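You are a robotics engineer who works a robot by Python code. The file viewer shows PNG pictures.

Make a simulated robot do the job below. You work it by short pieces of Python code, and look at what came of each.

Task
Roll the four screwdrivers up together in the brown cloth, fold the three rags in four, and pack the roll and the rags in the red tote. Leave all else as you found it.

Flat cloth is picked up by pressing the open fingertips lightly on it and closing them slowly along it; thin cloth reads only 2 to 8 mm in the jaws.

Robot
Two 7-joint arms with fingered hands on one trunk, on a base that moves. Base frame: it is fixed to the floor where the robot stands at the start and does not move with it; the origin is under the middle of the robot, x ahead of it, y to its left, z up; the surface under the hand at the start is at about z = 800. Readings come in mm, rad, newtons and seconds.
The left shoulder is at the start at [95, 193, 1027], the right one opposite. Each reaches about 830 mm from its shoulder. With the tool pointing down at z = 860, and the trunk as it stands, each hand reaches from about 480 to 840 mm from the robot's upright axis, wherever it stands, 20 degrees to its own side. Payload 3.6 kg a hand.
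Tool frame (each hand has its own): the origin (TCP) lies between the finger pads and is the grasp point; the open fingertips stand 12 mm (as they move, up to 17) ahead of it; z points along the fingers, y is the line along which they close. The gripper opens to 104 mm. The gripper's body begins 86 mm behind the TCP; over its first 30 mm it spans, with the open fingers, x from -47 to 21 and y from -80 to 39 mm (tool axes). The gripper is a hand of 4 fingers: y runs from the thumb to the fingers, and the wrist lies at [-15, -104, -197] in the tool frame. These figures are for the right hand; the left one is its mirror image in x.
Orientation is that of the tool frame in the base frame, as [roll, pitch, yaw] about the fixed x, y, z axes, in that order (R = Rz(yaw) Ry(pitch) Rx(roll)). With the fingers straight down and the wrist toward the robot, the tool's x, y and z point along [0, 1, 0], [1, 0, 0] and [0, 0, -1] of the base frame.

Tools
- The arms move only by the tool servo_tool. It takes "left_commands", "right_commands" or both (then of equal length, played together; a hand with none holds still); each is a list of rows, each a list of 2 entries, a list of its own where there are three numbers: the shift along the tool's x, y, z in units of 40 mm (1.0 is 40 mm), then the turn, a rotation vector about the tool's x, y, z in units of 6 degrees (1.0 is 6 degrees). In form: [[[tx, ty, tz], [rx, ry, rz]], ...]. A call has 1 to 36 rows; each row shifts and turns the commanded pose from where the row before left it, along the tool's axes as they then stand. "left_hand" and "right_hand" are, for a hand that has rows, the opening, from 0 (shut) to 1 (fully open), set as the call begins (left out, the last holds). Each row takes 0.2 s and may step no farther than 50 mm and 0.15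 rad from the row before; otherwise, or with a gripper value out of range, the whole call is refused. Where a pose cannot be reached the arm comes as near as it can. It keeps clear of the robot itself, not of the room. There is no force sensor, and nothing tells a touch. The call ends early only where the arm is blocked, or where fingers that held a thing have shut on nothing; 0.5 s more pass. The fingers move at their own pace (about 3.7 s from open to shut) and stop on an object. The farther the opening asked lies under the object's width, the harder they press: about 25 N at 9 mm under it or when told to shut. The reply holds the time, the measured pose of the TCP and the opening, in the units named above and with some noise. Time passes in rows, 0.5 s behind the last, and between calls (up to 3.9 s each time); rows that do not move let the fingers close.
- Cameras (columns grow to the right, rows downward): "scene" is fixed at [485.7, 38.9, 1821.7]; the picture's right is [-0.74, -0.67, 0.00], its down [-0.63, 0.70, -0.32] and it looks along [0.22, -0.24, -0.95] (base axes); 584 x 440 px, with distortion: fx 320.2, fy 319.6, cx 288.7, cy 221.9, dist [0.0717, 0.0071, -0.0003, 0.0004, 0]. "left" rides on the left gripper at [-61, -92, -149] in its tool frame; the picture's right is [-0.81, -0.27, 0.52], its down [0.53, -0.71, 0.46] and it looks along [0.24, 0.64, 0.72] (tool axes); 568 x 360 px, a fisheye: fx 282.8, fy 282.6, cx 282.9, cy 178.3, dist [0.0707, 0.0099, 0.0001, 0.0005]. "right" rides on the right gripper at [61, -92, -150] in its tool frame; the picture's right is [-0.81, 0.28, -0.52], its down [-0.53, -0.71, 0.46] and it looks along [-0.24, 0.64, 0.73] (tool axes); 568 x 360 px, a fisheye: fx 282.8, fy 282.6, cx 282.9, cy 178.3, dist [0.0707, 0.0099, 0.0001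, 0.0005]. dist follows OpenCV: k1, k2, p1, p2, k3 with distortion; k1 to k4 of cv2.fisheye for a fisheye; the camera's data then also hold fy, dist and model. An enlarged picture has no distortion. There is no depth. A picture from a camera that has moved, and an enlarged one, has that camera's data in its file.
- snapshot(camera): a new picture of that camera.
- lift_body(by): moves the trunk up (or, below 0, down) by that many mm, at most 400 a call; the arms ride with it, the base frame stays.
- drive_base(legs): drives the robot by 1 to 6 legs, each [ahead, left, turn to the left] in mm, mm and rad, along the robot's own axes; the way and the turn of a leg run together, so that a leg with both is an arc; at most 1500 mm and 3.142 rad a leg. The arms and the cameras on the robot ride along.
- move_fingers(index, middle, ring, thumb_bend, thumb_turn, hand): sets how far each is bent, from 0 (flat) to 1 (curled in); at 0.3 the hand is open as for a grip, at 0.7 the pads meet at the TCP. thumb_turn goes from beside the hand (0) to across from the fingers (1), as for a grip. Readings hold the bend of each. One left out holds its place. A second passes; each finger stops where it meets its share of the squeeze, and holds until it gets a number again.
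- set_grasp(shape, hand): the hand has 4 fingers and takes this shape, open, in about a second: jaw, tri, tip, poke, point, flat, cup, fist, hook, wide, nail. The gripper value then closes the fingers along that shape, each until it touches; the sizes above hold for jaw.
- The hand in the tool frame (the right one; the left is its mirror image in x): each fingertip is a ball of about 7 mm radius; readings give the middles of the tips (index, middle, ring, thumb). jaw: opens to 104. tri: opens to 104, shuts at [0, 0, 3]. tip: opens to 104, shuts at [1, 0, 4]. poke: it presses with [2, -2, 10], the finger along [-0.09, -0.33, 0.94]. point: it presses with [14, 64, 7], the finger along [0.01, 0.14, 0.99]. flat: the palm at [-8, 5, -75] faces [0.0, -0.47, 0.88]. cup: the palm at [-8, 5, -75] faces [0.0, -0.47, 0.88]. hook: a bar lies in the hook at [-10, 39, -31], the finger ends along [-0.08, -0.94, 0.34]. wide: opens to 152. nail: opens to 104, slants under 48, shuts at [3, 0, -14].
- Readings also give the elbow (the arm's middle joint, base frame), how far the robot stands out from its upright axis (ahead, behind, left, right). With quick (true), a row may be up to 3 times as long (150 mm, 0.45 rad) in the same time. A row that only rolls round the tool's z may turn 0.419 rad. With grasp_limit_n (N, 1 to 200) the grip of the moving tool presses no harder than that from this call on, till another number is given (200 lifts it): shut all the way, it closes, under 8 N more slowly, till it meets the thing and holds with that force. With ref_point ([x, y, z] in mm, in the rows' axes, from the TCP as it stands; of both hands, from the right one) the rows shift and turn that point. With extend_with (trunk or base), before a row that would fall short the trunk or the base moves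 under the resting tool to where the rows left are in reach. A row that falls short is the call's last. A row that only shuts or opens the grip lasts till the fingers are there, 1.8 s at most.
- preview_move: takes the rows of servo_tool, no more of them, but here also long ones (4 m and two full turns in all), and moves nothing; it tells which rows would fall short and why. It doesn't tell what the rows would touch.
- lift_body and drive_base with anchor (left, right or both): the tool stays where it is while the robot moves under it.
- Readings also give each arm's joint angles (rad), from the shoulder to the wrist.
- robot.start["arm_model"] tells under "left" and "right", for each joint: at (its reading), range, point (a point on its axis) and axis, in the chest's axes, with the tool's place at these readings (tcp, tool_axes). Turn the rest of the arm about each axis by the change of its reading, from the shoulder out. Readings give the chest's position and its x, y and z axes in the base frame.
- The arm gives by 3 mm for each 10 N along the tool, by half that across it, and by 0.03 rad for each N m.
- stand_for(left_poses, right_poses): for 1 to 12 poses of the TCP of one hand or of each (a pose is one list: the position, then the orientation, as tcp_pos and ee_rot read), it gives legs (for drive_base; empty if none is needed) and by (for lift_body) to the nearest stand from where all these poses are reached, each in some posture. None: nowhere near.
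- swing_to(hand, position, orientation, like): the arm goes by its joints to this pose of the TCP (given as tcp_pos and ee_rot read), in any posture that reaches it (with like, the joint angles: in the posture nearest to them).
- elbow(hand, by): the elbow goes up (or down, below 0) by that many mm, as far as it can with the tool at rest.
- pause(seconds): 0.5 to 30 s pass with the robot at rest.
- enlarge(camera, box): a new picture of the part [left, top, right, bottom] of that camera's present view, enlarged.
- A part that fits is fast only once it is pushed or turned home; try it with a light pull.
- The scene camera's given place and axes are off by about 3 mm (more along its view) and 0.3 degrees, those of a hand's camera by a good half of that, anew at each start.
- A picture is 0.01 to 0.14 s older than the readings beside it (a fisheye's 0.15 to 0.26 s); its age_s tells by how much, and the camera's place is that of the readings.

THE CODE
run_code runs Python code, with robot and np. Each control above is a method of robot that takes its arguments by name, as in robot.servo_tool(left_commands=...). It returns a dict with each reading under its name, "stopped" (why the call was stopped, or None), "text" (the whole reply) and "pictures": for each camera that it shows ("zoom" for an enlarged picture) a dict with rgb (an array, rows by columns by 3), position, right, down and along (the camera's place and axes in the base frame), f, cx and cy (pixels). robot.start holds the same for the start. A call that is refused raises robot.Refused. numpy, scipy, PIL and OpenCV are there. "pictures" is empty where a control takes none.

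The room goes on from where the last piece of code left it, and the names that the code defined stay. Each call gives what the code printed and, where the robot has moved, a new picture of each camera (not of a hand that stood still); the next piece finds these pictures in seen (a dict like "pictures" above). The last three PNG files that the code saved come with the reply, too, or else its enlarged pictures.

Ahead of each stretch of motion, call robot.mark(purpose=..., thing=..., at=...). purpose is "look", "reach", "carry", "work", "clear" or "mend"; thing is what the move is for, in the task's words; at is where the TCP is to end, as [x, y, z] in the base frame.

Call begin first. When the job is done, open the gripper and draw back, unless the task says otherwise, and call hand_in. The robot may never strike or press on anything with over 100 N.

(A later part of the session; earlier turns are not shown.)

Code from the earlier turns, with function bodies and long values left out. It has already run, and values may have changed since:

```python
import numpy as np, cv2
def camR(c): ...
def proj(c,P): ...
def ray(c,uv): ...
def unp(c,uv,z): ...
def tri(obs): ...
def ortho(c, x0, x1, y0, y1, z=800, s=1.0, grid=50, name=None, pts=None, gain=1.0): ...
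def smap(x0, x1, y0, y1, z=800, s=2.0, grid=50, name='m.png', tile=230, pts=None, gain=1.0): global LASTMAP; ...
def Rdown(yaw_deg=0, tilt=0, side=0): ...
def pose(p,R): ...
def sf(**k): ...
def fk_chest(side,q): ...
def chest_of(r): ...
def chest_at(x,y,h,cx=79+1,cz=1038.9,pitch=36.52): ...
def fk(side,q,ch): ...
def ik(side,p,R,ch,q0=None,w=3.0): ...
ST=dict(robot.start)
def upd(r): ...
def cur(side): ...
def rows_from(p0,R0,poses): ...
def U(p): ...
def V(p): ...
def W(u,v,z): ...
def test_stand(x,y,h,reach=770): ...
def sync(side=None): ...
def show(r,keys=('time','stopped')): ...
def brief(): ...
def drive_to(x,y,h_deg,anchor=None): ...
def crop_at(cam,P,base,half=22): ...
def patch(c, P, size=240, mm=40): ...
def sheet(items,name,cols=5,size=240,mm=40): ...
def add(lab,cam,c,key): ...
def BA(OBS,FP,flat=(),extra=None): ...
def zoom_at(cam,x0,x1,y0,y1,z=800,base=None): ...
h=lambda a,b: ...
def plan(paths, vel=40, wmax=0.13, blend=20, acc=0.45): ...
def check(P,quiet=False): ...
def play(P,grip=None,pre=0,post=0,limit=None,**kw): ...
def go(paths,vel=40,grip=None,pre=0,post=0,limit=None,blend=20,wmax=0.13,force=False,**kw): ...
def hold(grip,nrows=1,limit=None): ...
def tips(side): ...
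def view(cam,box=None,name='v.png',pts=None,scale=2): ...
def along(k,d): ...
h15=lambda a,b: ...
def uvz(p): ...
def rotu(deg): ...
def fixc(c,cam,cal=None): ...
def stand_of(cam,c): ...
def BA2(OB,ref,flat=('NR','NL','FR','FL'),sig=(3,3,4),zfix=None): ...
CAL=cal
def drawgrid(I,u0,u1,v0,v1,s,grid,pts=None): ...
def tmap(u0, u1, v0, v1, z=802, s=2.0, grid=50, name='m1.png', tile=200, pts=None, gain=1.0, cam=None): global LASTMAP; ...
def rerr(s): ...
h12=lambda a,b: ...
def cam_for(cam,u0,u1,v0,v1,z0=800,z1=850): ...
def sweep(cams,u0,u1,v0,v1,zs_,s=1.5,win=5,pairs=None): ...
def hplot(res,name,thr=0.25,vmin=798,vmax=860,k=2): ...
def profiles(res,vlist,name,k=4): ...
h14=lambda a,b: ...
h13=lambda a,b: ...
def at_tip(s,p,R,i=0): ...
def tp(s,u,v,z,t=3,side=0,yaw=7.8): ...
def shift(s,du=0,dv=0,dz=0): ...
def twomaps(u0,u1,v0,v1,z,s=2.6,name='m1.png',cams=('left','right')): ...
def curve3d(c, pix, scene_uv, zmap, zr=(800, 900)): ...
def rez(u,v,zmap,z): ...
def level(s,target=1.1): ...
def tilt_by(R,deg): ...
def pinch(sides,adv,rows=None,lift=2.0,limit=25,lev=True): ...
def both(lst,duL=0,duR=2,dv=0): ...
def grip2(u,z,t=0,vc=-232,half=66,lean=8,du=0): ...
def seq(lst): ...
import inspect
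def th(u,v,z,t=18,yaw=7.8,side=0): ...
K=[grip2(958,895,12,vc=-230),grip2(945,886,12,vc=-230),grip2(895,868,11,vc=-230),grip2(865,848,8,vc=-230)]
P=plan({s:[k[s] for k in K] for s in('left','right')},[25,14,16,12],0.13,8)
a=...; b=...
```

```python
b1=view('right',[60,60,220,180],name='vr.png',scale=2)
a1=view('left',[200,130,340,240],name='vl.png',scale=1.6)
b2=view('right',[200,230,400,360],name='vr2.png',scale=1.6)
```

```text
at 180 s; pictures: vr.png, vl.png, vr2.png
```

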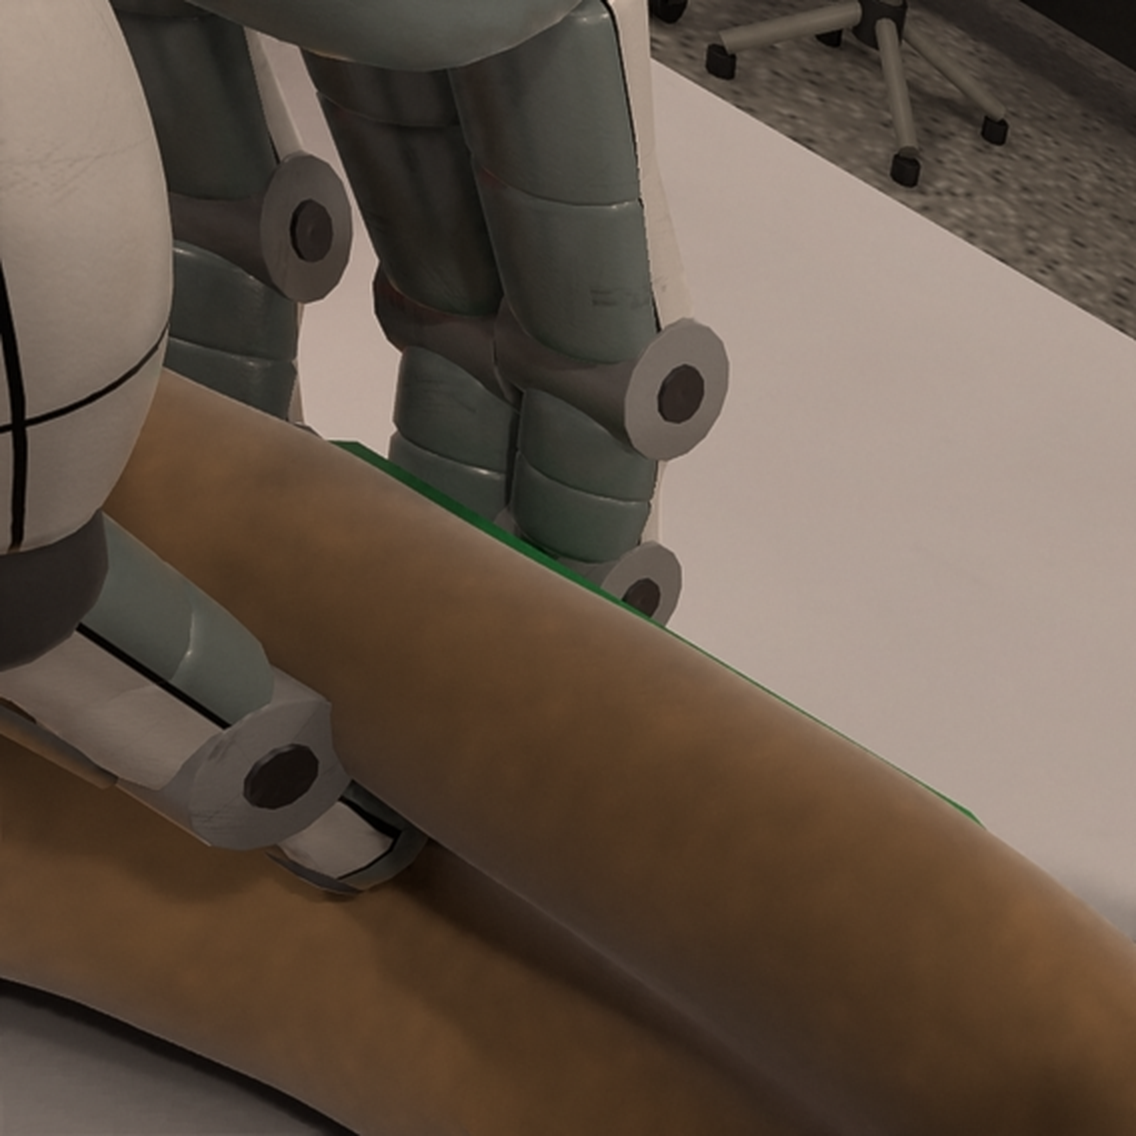

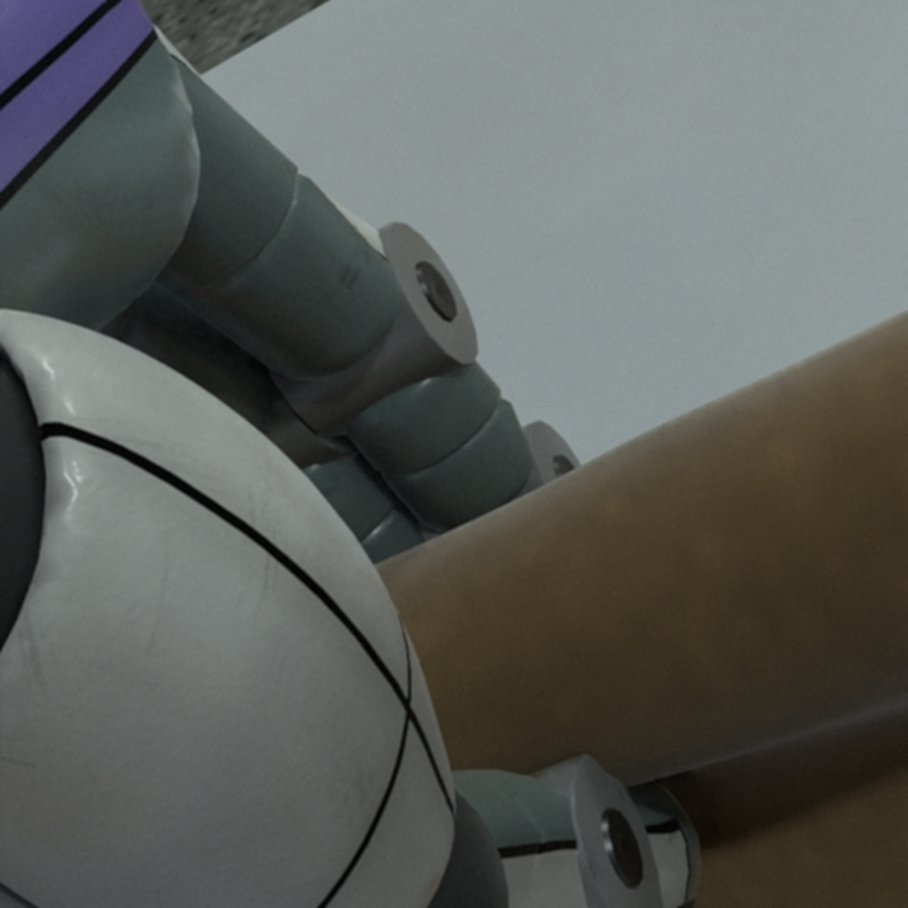

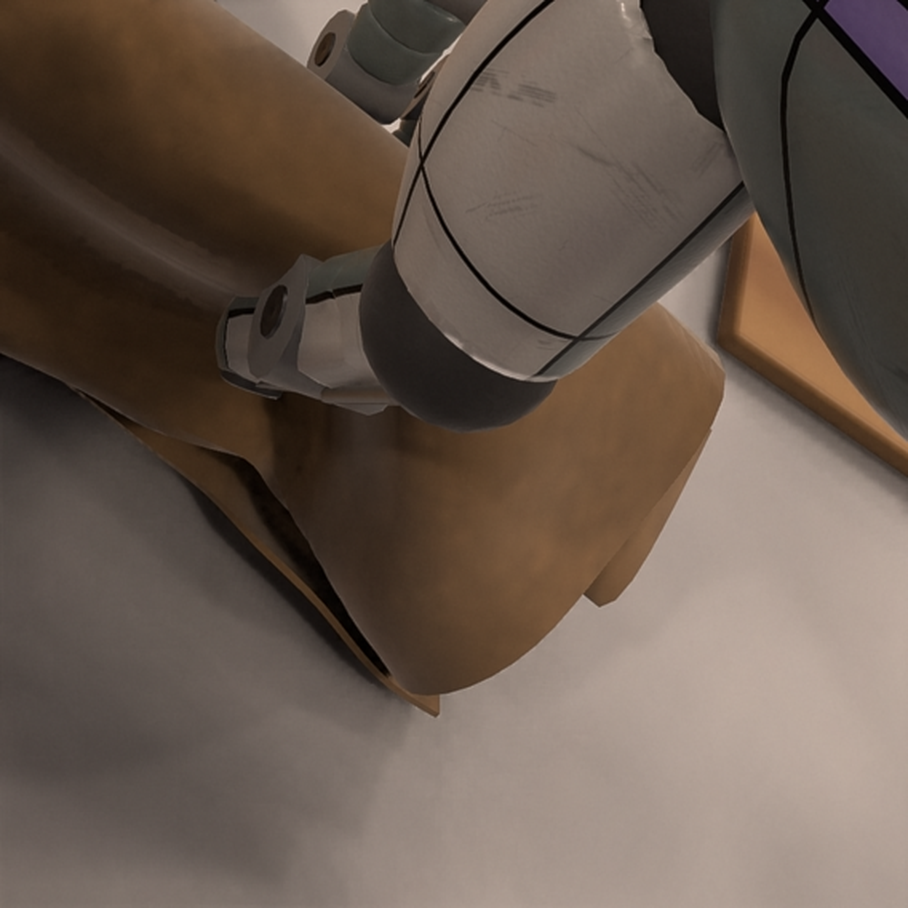

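```python
def G2(uL,zL,uR,zR,t,vc=-230,half=66,lean=8):
    return {'left':(W(uL,vc+half,zL),Rdown(7.8,t,-lean)),'right':(W(uR,vc-half,zR),Rdown(7.8,t,lean))}
robot.mark(purpose='clear',thing='brown cloth roll',at=[float(x) for x in W(850,-230,900)])
rows=[(862,843,861,840,7),(859,839,857,832,6),(857,837,855,826,5),(856,836,854,823,4),(856,834,854,822,3),(856,832,854,822,3),(856,830,854,822,2),(856,829,854,822,2),(856,829,854,822,2),(856,829,854,822,2),(856,830,854,823,2),(856,832,854,826,2),(856,838,854,834,2),(856,850,854,848,2),(855,868,853,867,2),(852,886,851,886,2),(848,898,848,898,2)]
P={s:[G2(*r_)[s] for r_ in rows] for s in('left','right')}
play(P,grip={'left':0.9,'right':0.9}); brief()
I1=tmap(760,1000,-420,-40,z=810,s=2.9,grid=20,name='m1.png',tile=400,gain=1.3)
a=view('left',name='vl.png',scale=2); b=view('right',name='vr.png',scale=2)
```

```text
left p [862.3 -47.7 898.3] uv 847.8 -164.3 err [-0.1 -0.3  0.3] rot 0.2 gap 96.3 q [2.155, 0.339, -1.29, 1.311, 0.965, -1.316, 1.011] el [535.0, 164.9, 1022.0]
right p [ 879.7 -178.4  898.7] uv 847.3 -296.1 err [-0.6 -0.2  0.7] rot 0.14 gap 95.1 q [2.162, 0.583, -1.307, 1.403, 1.087, -1.232, 0.866] el [584.0, -444.0, 1025.0]
t 183.5 base [173.3, -151.5, 0.127] chest [251.8, -142.2, 1041.3]
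at 184 s; pictures: scene, right, left, m1.png, vl.png, vr.png
```

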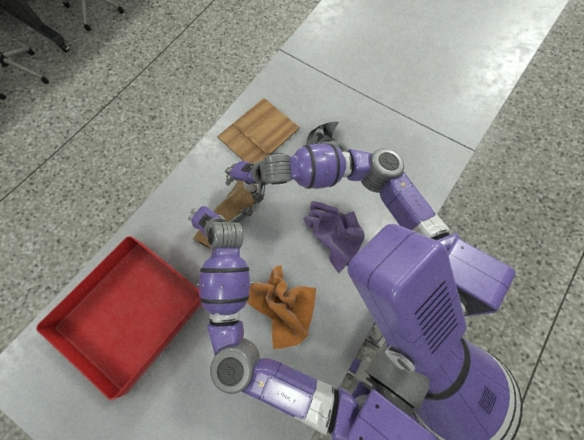

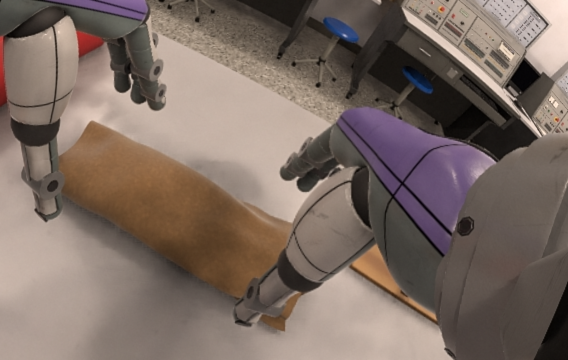

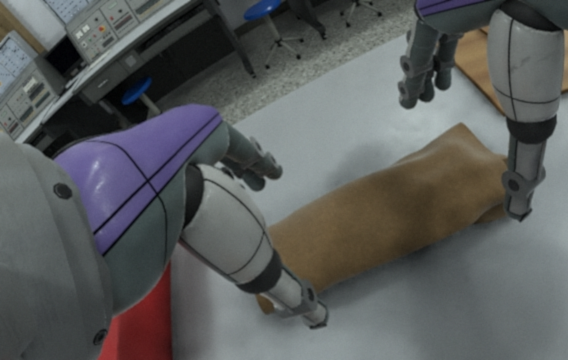

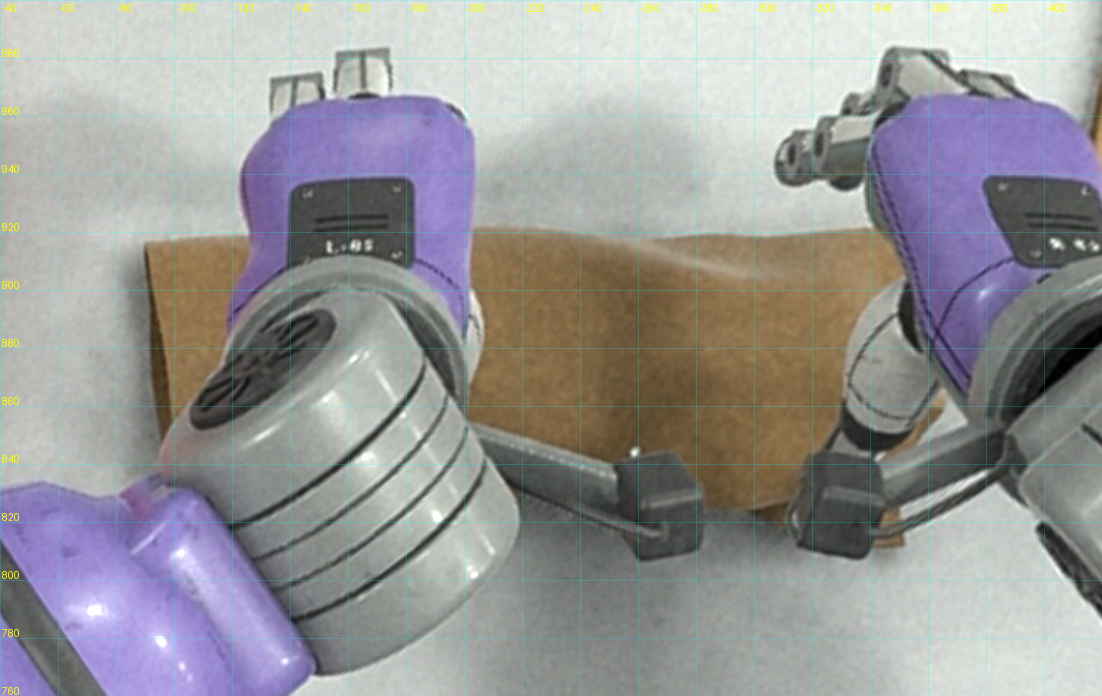

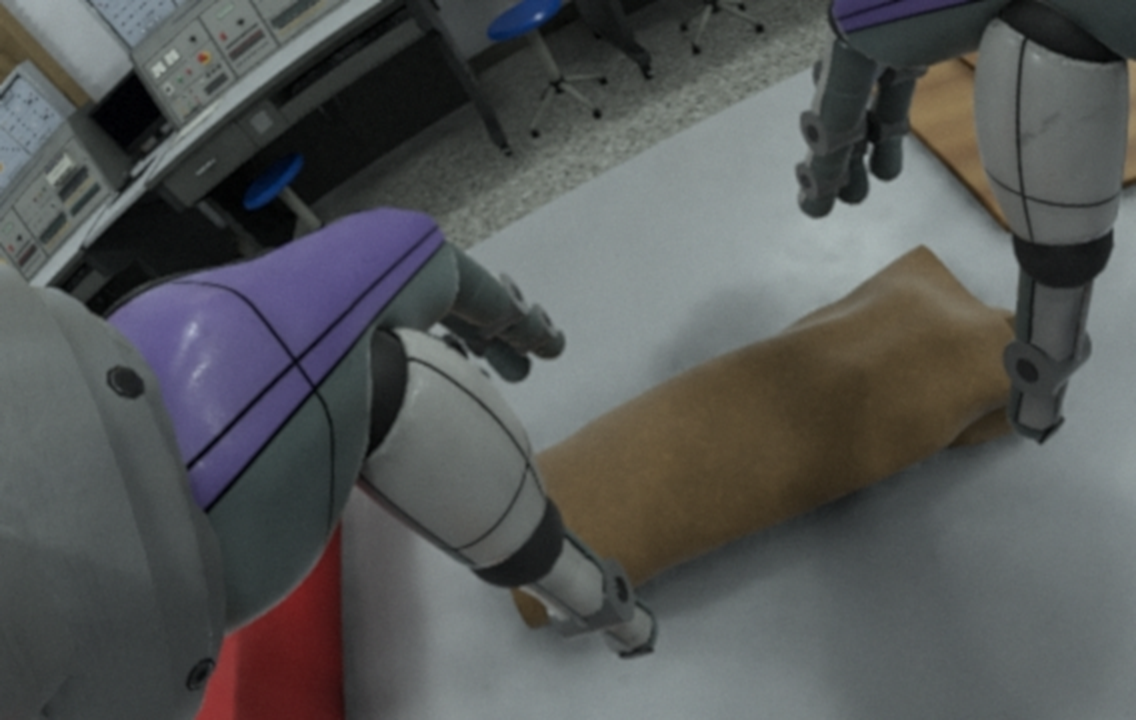

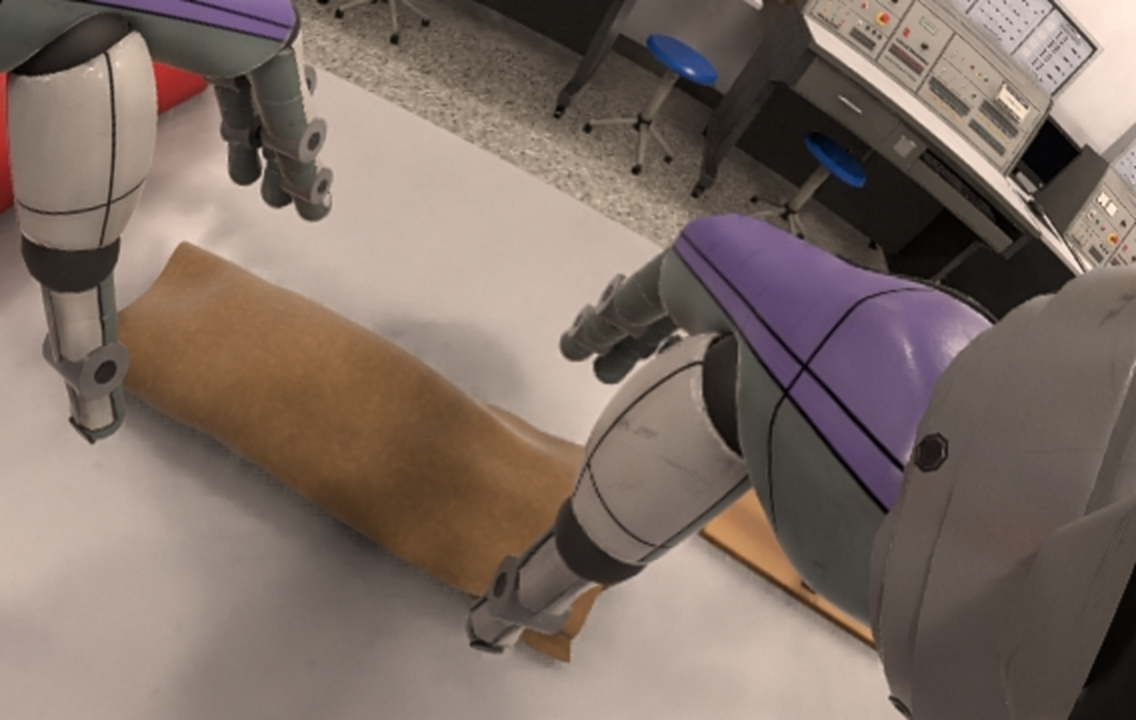

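```python
I1=tmap(400,720,-230,100,z=802,s=3.2,grid=50,name='m1.png',tile=200,gain=1.1)
I2=tmap(400,720,-530,-200,z=802,s=3.2,grid=50,name='m2.png',tile=200,gain=1.4)
am=robot.start['arm_model']
for s in ('left','right'): print(s,[ (np.round(j['range'],2).tolist(),np.round(j['axis'],2).tolist()) for j in am[s]['joints']] if 'joints' in am[s] else am[s])
```

```text
left {'at': [2.35497, 0.76829, -1.18333, 1.91655, 1.24739, -1.7113, 1.05575], 'range': [[-1.15192, 2.96706], [-0.40143, 2.56563], [-2.56563, 2.56563], [0.03491, 2.51327], [-2.86234, 2.86234], [-2.00713, 2.00713], [-3.00197, 3.00197]], 'point': [[20.0, 124.6, 0.0], [20.0, 192.6, 0.0], [67.6, 257.7, 47.5], [184.3, 390.0, 179.5], [200.6, 323.1, 247.3], [201.6, 154.3, 346.6], [254.3, 154.3, 330.9]], 'axis': [[0.0, -1.0, 0.0], [-0.7063, 0.0, 0.7079], [-0.509, -0.695, -0.5079], [0.8398, -0.2717, -0.47], [-0.0049, 0.8619, -0.5071], [-0.2478, -0.4923, -0.8344], [-0.9586, -0.0003, 0.2849]], 'slides': [False, False, False, False, False, False, False], 'tcp': [402.8, 139.4, 250.0], 'tool_axes': [[-0.0002, 1.0, 0.0004], [0.8044, -0.0001, 0.5941], [0.5941, 0.0004, -0.8044]]}
right {'at': [1.75737, 1.16797, -0.50161, 2.39337, 1.32488, -1.83329, 0.97965], 'range': [[-1.15192, 2.96706], [-0.40143, 2.56563], [-2.56563, 2.56563], [0.03491, 2.51327], [-2.86234, 2.86234], [-2.00713, 2.00713], [-3.00197, 3.00197]], 'point': [[20.0, -124.6, 0.0], [20.0, -192.6, 0.0], [56.1, -278.7, 6.8], [148.1, -474.1, 50.2], [152.6, -414.4, 126.1], [133.6, -257.3, 241.4], [186.3, -257.3, 225.9]], 'axis': [[0.0, -1.0, 0.0], [0.1855, 0.0, -0.9826], [0.3852, -0.92, 0.0727], [-0.8818, -0.3437, 0.3228], [-0.0973, 0.8024, 0.5887], [0.2328, -0.5568, 0.7974], [0.9598, -0.0009, -0.2808]], 'slides': [False, False, False, False, False, False, False], 'tcp':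 [335.2, -242.5, 145.6], 'tool_axes': [[0.0007, 1.0, -0.0009], [0.8019, 0.0, 0.5975], [0.5975, -0.0012, -0.8019]]}
at 184 s; pictures: m1.png, m2.png
```

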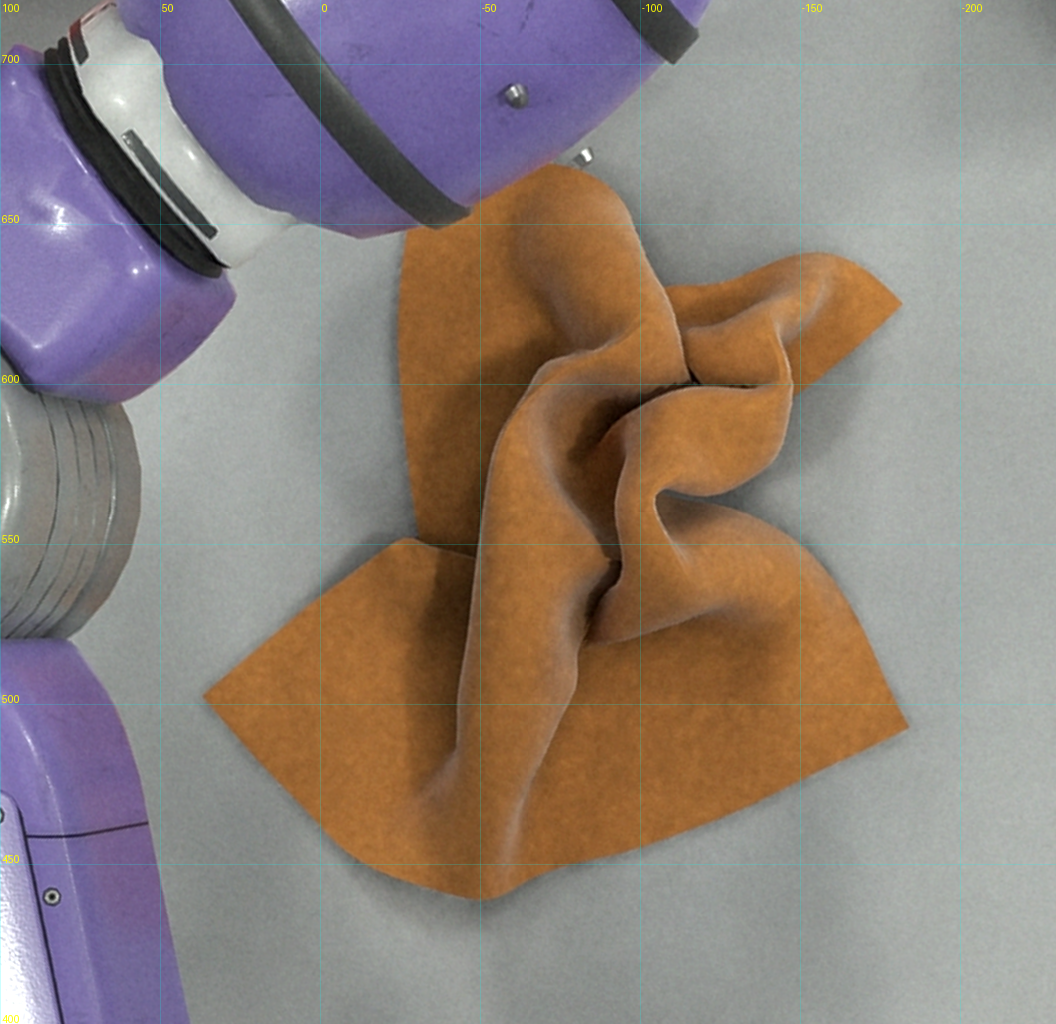

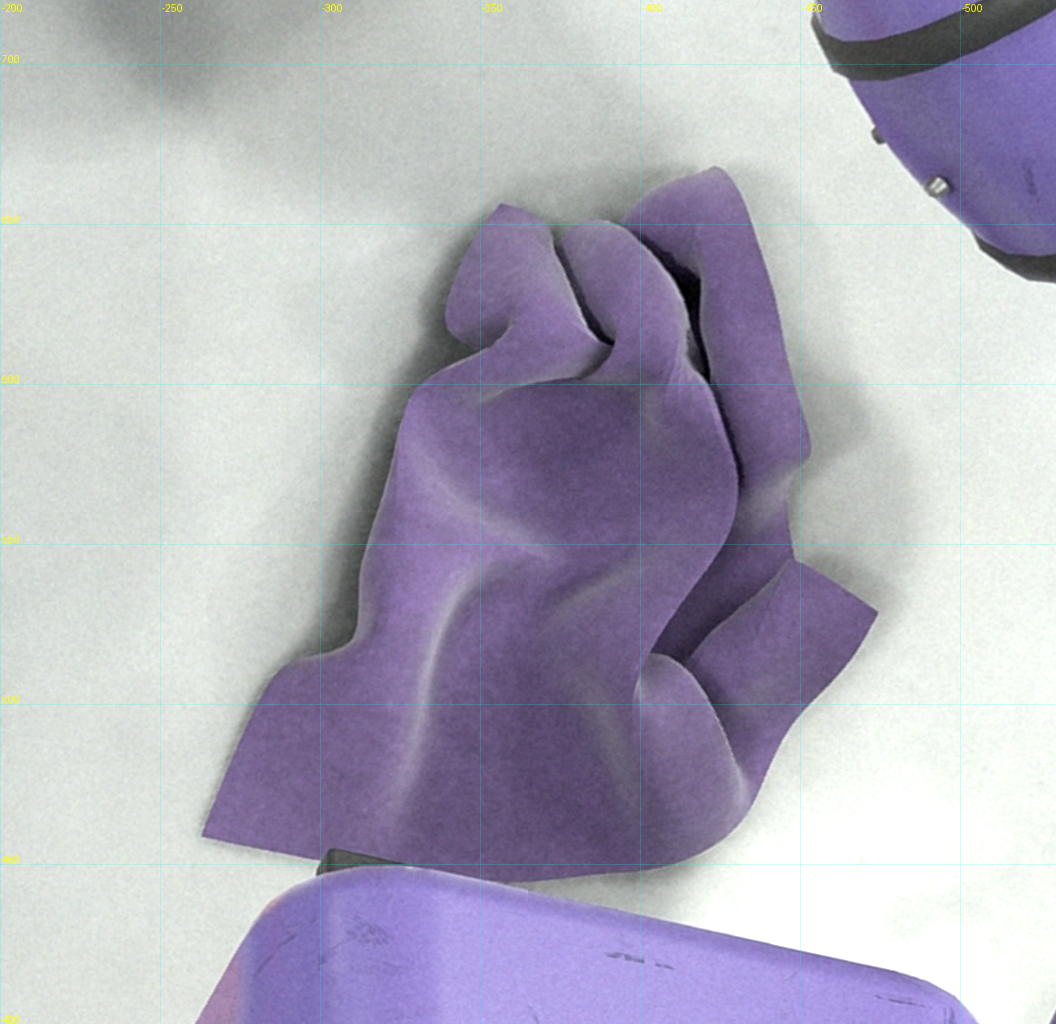

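```python
ch0=chest_at(0,0,0,cx=79,cz=1041)
q0={'left':np.array(ST['left_joint angles']),'right':np.array(ST['right_joint angles'])}
def reachmap(side,yaw,tilt=0,lean=0,z=812,xs=range(250,851,50),ys=range(400,-301,-100)):
    print(side,'yaw',yaw,'tilt',tilt,'lean',lean); print('   y\\x',' '.join(f'{x:4d}' for x in xs))
    for y in ys:
        row=[]
        for x in xs:
            q,e=ik(side,np.array([x,y,z],float),Rdown(yaw,tilt,lean),ch0,q0[side],w=0.5)
            el=fk(side,q,ch0)[2][3]
            row.append(f'{el[2]:4.0f}' if e<1.5 else '   .')
        print(f'{y:6d}',' '.join(row))
for yaw in (45,0,-45,-90): reachmap('left',yaw)
```

```text
left yaw 45 tilt 0 lean 0
   y\x  250  300  350  400  450  500  550  600  650  700  750  800  850
   400    .    .    . 1034 1026 1016 1007 1000  997  998 1007    .    .
   300    .    .    .    . 1005  999  994  991  991  995 1003    .    .
   200    .    .    .    . 1007  988  992  988  987  994 1004    .    .
   100    .    .    . 1060 1041 1018  991  986  990  997 1010    .    .
     0    .    . 1075 1065 1050 1030 1005  982  994 1006    .    .    .
  -100    .    . 1070 1061 1047 1027 1001  995 1009    .    .    .    .
  -200    .    .    .    .    .    .    .    .    .    .    .    .    .
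  -300    .    .    .    .    .    .    .    .    .    .    .    .    .
left yaw 0 tilt 0 lean 0
   y\x  250  300  350  400  450  500  550  600  650  700  750  800  850
   400    .    . 1044 1050 1035 1028 1018 1006  994  988  998    .    .
   300    .    .    .    . 1026 1017 1008 1000  993  989  990    .    .
   200    .    .    .    . 1002  997  993  990  989  989  991 1011    .
   100    .    .    .    .  977  980  982  983  986  989  994    .    .
     0    .    .    .  962  969  975  979  983  987  993 1001    .    .
  -100 1057 1036 1006  971  973  978  983  988  994 1001    .    .    .
  -200    .    .  990  978  983  988  993  999    .    .    .    .    .
  -300    .    .    .    .    .    .    .    .    .    .    .    .    .
left yaw -45 tilt 0 lean 0
   y\x  250  300  350  400  450  500  550  600  650  700  750  800  850
   400  956  981 1004 1022 1030 1021  994  969  972    .    .    .    .
   300    .    . 1028 1032 1027 1014  992  970  962  973    .    .    .
   200    .    .    . 1022 1012  999  984  970  962  965  999    .    .
   100    .    .    .    .  992  986  979  971  966  967  989    .    .
     0    .    .    .  978  980  979  977  974  971  974 1009    .    .
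  -100    .  969  972  975  978  979  979  978  978  987    .    .    .
  -200  977  978  979  980  982  983  984  985  991    .    .    .    .
  -300    .    .  988  988  989  990 1014    .    .    .    .    .    .
left yaw -90 tilt 0 lean 0
   y\x  250  300  350  400  450  500  550  600  650  700  750  800  850
   400  986 1010 1027 1027 1005  968  967    .    .    .    .    .    .
   300 1002 1021 1029 1022  996  959  948  960    .    .    .    .    .
   200    .    . 1019  997  967  948  953  960  971    .    .    .    .
   100    .    .  978  960  944  934  938  941  964    .    .    .    .
     0    .    .  961  949  939  934  934  943  967    .    .    .    .
  -100  976  971  962  952  944  940  942  956 1002    .    .    .    .
  -200  978  973  965  957  951  950  960  989    .    .    .    .    .
  -300  980  974  967  962  967  977    .    .    .    .    .    .    .
at 184 s; pictures: none, as the robot has not moved
```

```python
robot.mark(purpose='reach',thing='orange rag',at=[float(x) for x in W(640,-45,898)])
p=W(-60,-55,0); drive_to(p[0],p[1],7.8); brief()
a=view('left',name='vl.png',scale=2); b=view('right',name='vr.png',scale=2)
I1=tmap(380,720,-250,110,z=802,s=3,grid=50,name='m1.png',tile=200,gain=1.1)
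```

```text
leg [[-2.11676e+02  1.17653e+02  9.00000e-03]]
stopped: None wall 1.8
left p [633.6  50.8 898.3] uv 634.6 -35.7 err [0. 0. 0.] rot 0.0 gap 96.3 q [2.155, 0.337, -1.292, 1.311, 0.965, -1.316, 1.009] el [304.0, 259.0, 1022.0]
right p [652.7 -79.5 898.6] uv 635.9 -167.3 err [0. 0. 0.] rot 0.0 gap 95.1 q [2.162, 0.583, -1.307, 1.401, 1.087, -1.232, 0.866] el [361.0, -349.0, 1025.0]
t 185.7 base [-55.5, -63.0, 0.142] chest [24.1, -51.8, 1041.3]
at 186 s; pictures: scene, right, left, vl.png, vr.png, m1.png
```

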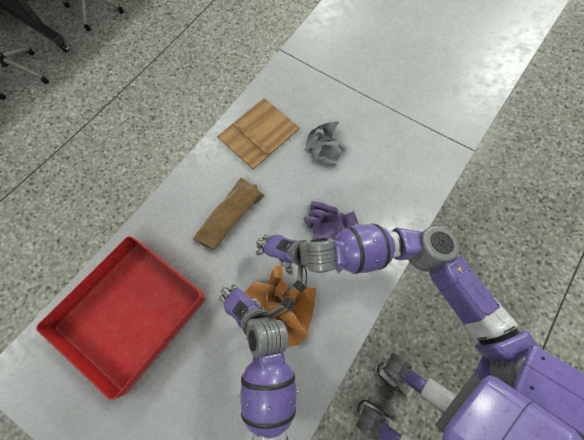

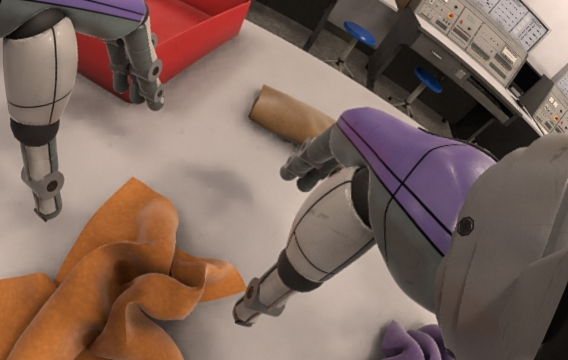

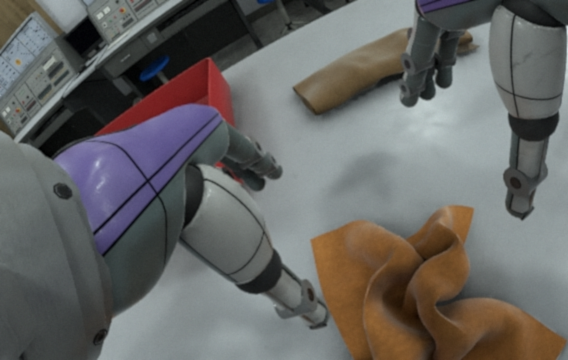

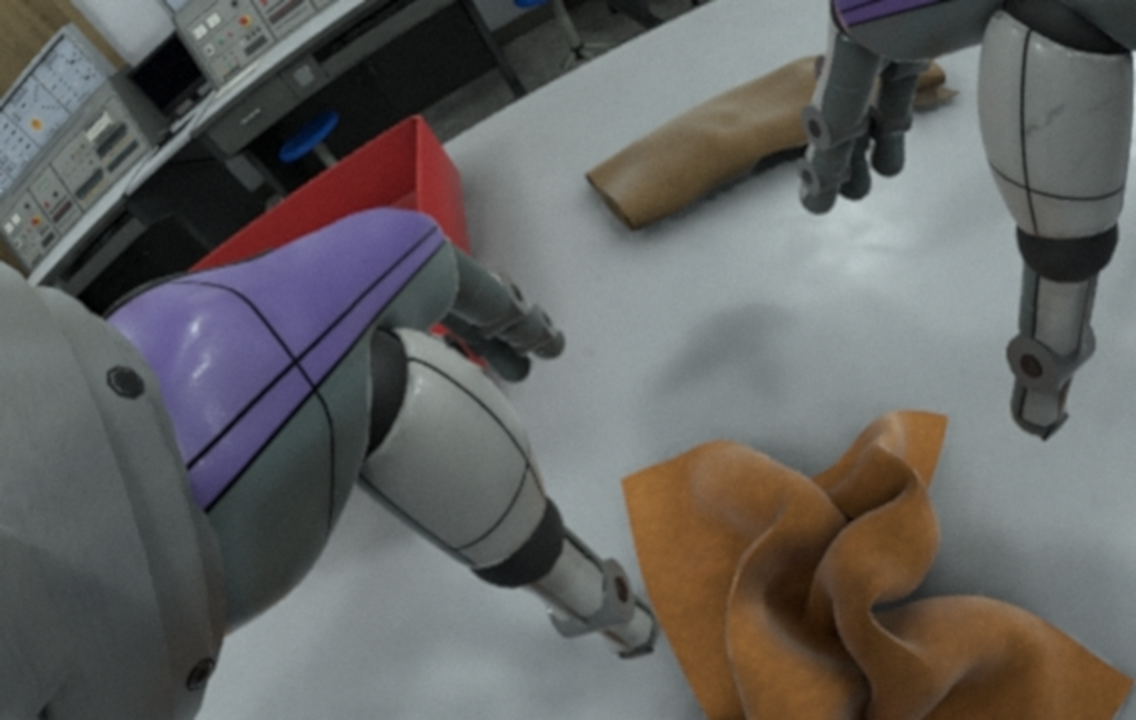

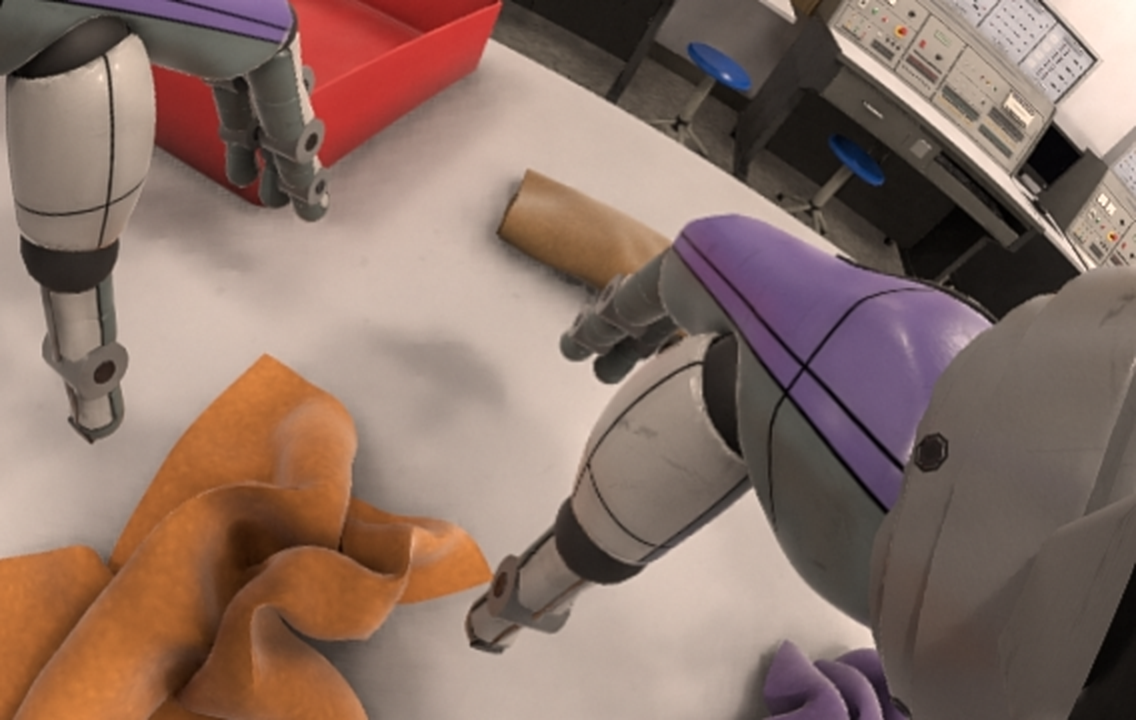

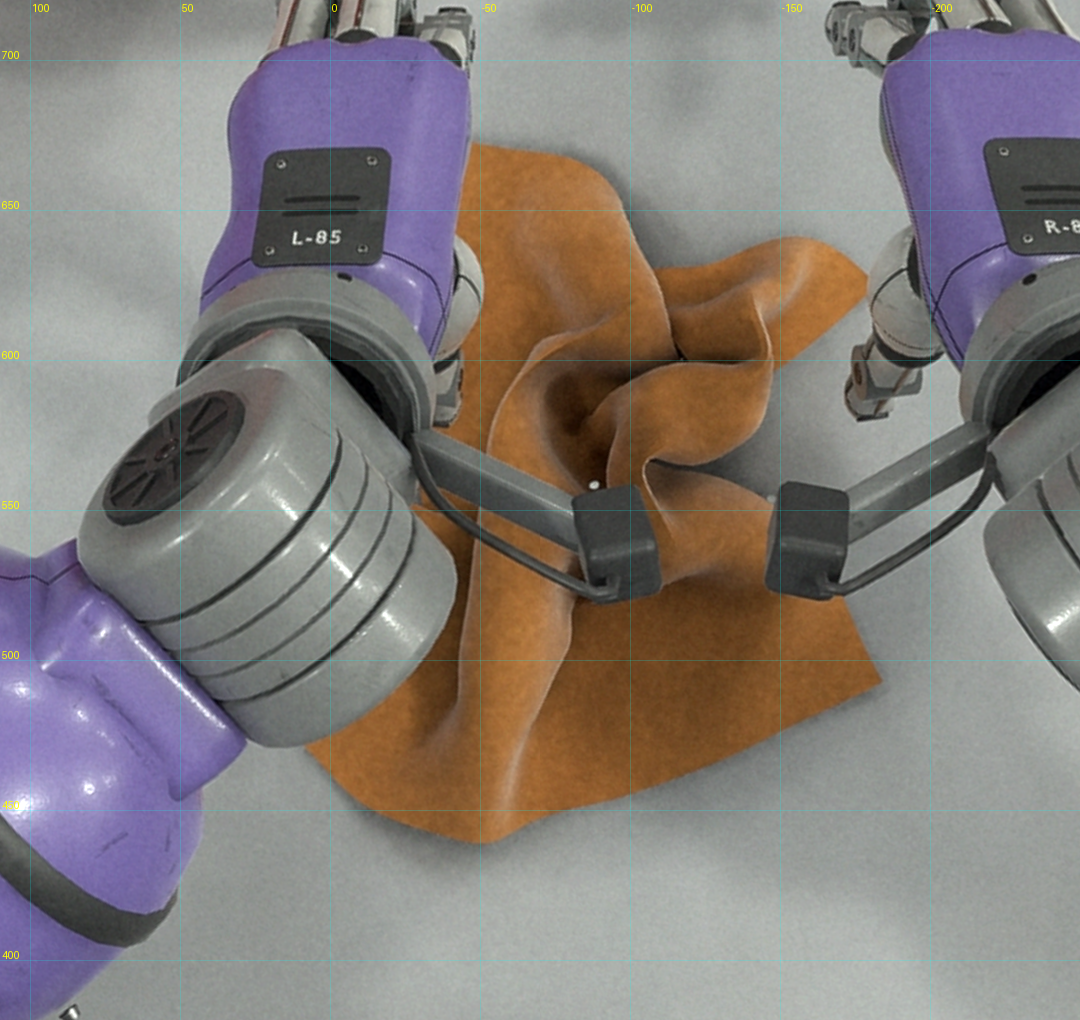

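```python
print(CAL)
X,res=tri([(a,h(622,480)),(b,h(265,354))]); print('A',uvz(X),res)
print('B',uvz(unp(a,h(948,415),802)))
print('C',uvz(unp(a,h(1133,683),802)))
I1=tmap(780,960,-400,-60,z=812,s=3.2,grid=50,name='m1.png',tile=200,gain=1.2)
a1=view('left',[280,20,420,130],name='vl.png',scale=1.8)
```

```text
{'scene': array([ 2.68819633e-03,  2.52143003e-01, -5.42777743e+00, -6.71407015e-03,
        3.58944152e-03,  2.86486165e-04]), 'left': array([-1.57739446e-01,  2.30673344e-02, -7.72994649e-01,  3.78751596e-04,
        9.87474748e-04,  2.54192067e-03]), 'right': array([ 1.69886708e+00, -1.87675703e+00, -2.97826820e+00, -1.36851406e-04,
        1.67782591e-03,  1.32775718e-03])}
A [677.1 -29.2 798.5] [0.6, 0.6]
B [ 626.5 -182.1  802. ]
C [ 492.  -183.8  802. ]
at 186 s; pictures: m1.png, vl.png
```

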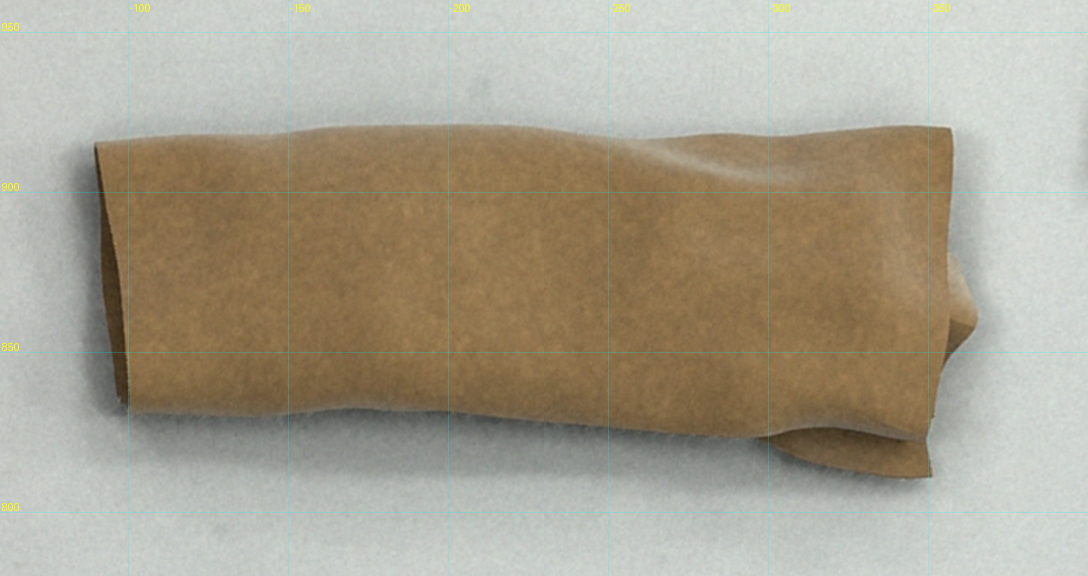

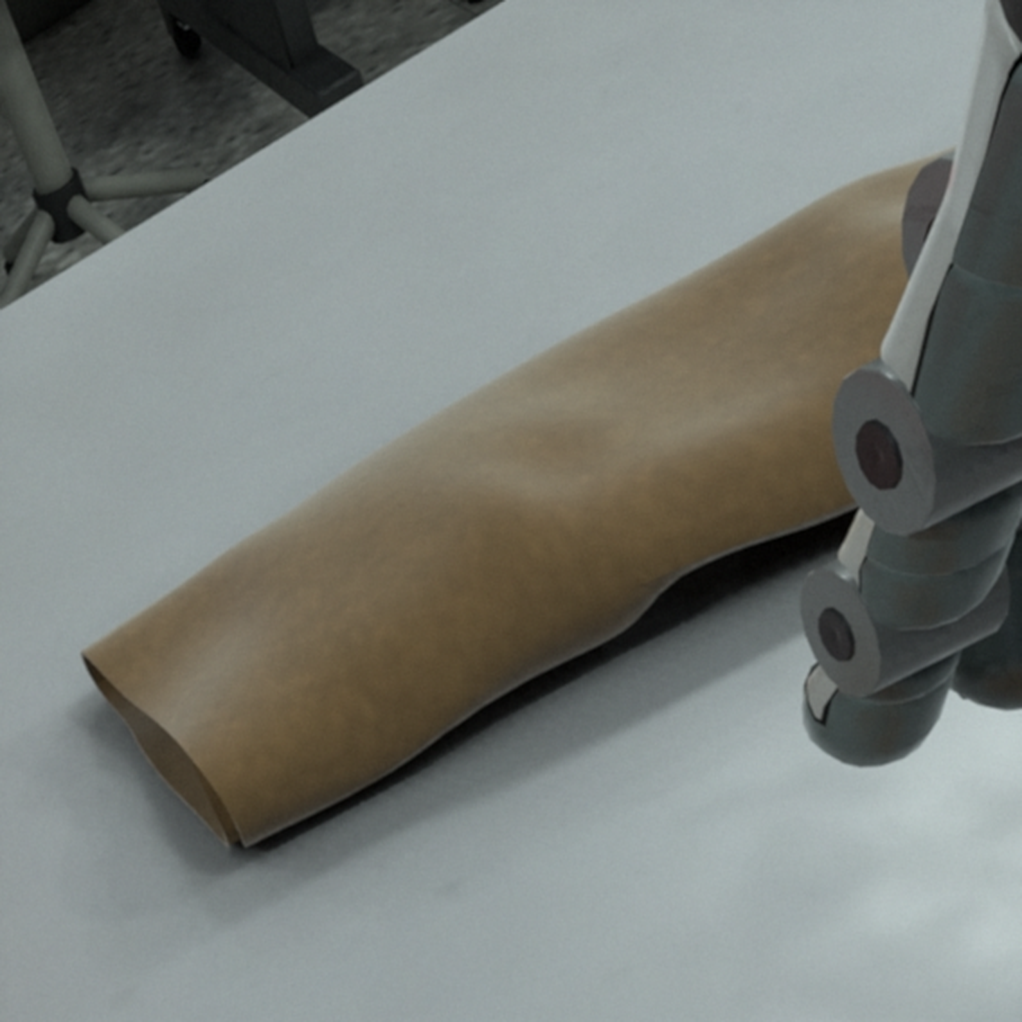

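```python
def toff(s,which,op):
    hy=(op*104+14)/2; sg=1 if s=='right' else -1
    return {'t':np.array([0,-hy,2.5]),'m':np.array([-11*sg,hy,4.4]),'i':np.array([6*sg,hy,3.2])}[which]
def cp(s,which,u,v,z,t=None,yaw=7.8,lean=None,op=0.4):
    # pose that puts the middle of one fingertip at (u,v,z); lean>0: wrist leans outward
    if t is None: t=15 if which=='t' else -12
    if lean is None: lean={'t':0,'m':4,'i':-8}[which]
    R=Rdown(yaw,t,lean*(1 if s=='right' else -1)); return (W(u,v,z)-R@toff(s,which,op),R)
ZP=806.4
robot.mark(purpose='reach',thing='orange rag',at=[float(x) for x in cp('left','t',661,-43,ZP)[0]])
path={'left':[cp('left','t',655,-40,865),cp('left','t',661,-43,822),cp('left','t',661,-43,ZP)],
      'right':[cp('right','m',520,-185,880),cp('right','m',497,-163,822),cp('right','m',497,-163,ZP)]}
P=plan(path,[28,22,8],0.13,10)
for a_,b_ in zip(P['left'],P['right']):
    ca=a_[0]+a_[1]@np.array([-61,-92,-149]); cb=b_[0]+b_[1]@np.array([61,-92,-150]); print(uvz(a_[0]),uvz(b_[0]),round(np.linalg.norm(ca-cb)))
print(check(P))
```

```text
[638.5 -36.  896.3] [ 624.1 -167.9  898. ] 51
[647.1 -36.8 891.9] [ 597.8 -169.2  896.5] 57
[656.2 -37.7 887.3] [ 570.1 -170.6  895. ] 73
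[665.3 -38.5 882.7] [ 542.4 -171.9  893.5] 94
[674.4 -39.4 878.1] [ 514.7 -173.3  892. ] 118
[681.7 -40.3 870.3] [ 491.8 -172.1  885. ] 138
[683.8 -41.3 856.2] [ 484.  -164.9  866. ] 144
[685.8 -42.3 842. ] [ 476.4 -157.6  846.8] 150
[687.  -42.9 830.7] [ 471.5 -153.   832.3] 155
[687.2 -43.  823.2] [ 470.9 -152.4  824.5] 155
[687.2 -43.  816. ] [ 470.9 -152.3  817.2] 155
11 rows: every row is in reach
True
at 186 s; pictures: scene
```

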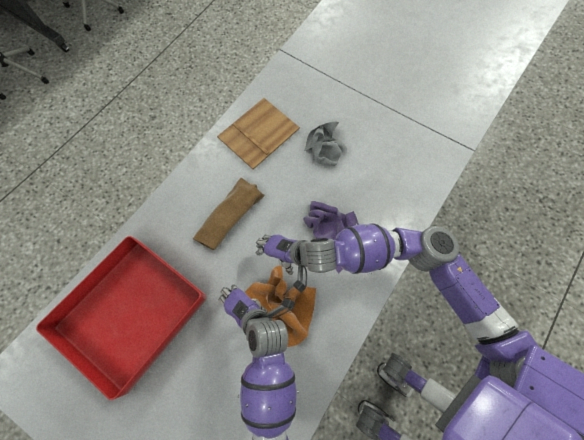

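```python
play(P,grip={'left':0.4,'right':0.4})
print(uvz(tips('left')[3]),[uvz(t) for t in tips('right')])
robot.mark(purpose='work',thing='orange rag',at=[float(x) for x in cp('left','t',642,58,ZP)[0]])
go({'left':[cp('left','t',642,58,ZP)],'right':[cp('right','m',411,-171,ZP)]},vel=16)
brief(); print(uvz(tips('left')[3]),[uvz(t) for t in tips('right')])
a=view('left',name='vl.png',scale=2); b=view('right',name='vr.png',scale=2)
I1=tmap(360,720,-250,110,z=802,s=3,grid=50,name='m1.png',tile=200,gain=1.1)
```

```text
[660.6 -43.3 809.2] [array([ 497.2, -146.7,  809.2]), array([ 495.1, -162.8,  808.8]), array([ 498. , -180.9,  810.6]), array([ 441.7, -152.4,  820.6])]
8 rows: every row is in reach
left p [653.5 146.8 820.5] uv 667.4 56.8 err [-0.7 -1.3  4.5] rot 0.34 gap 40.9 q [2.018, 0.541, -1.422, 1.431, 0.646, -1.059, 1.073] el [270.0, 314.0, 981.0]
right p [ 403.2 -107.3  818.5] uv 384.9 -161.0 err [ 0.1 -0.7  1.3] rot 0.48 gap 41.5 q [2.028, 0.88, -1.368, 2.318, 1.1, -1.567, 1.429] el [314.0, -430.0, 996.0]
t 190.3 base [-56.0, -62.9, 0.142] chest [23.0, -51.9, 1041.6]
[640.3  57.1 809.6] [array([ 411.8, -155.2,  809.7]), array([ 412. , -171.4,  808.4]), array([ 412.6, -189.4,  811.2]), array([ 356.2, -160.9,  820.9])]
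at 190 s; pictures: scene, right, left, vl.png, vr.png, m1.png
```

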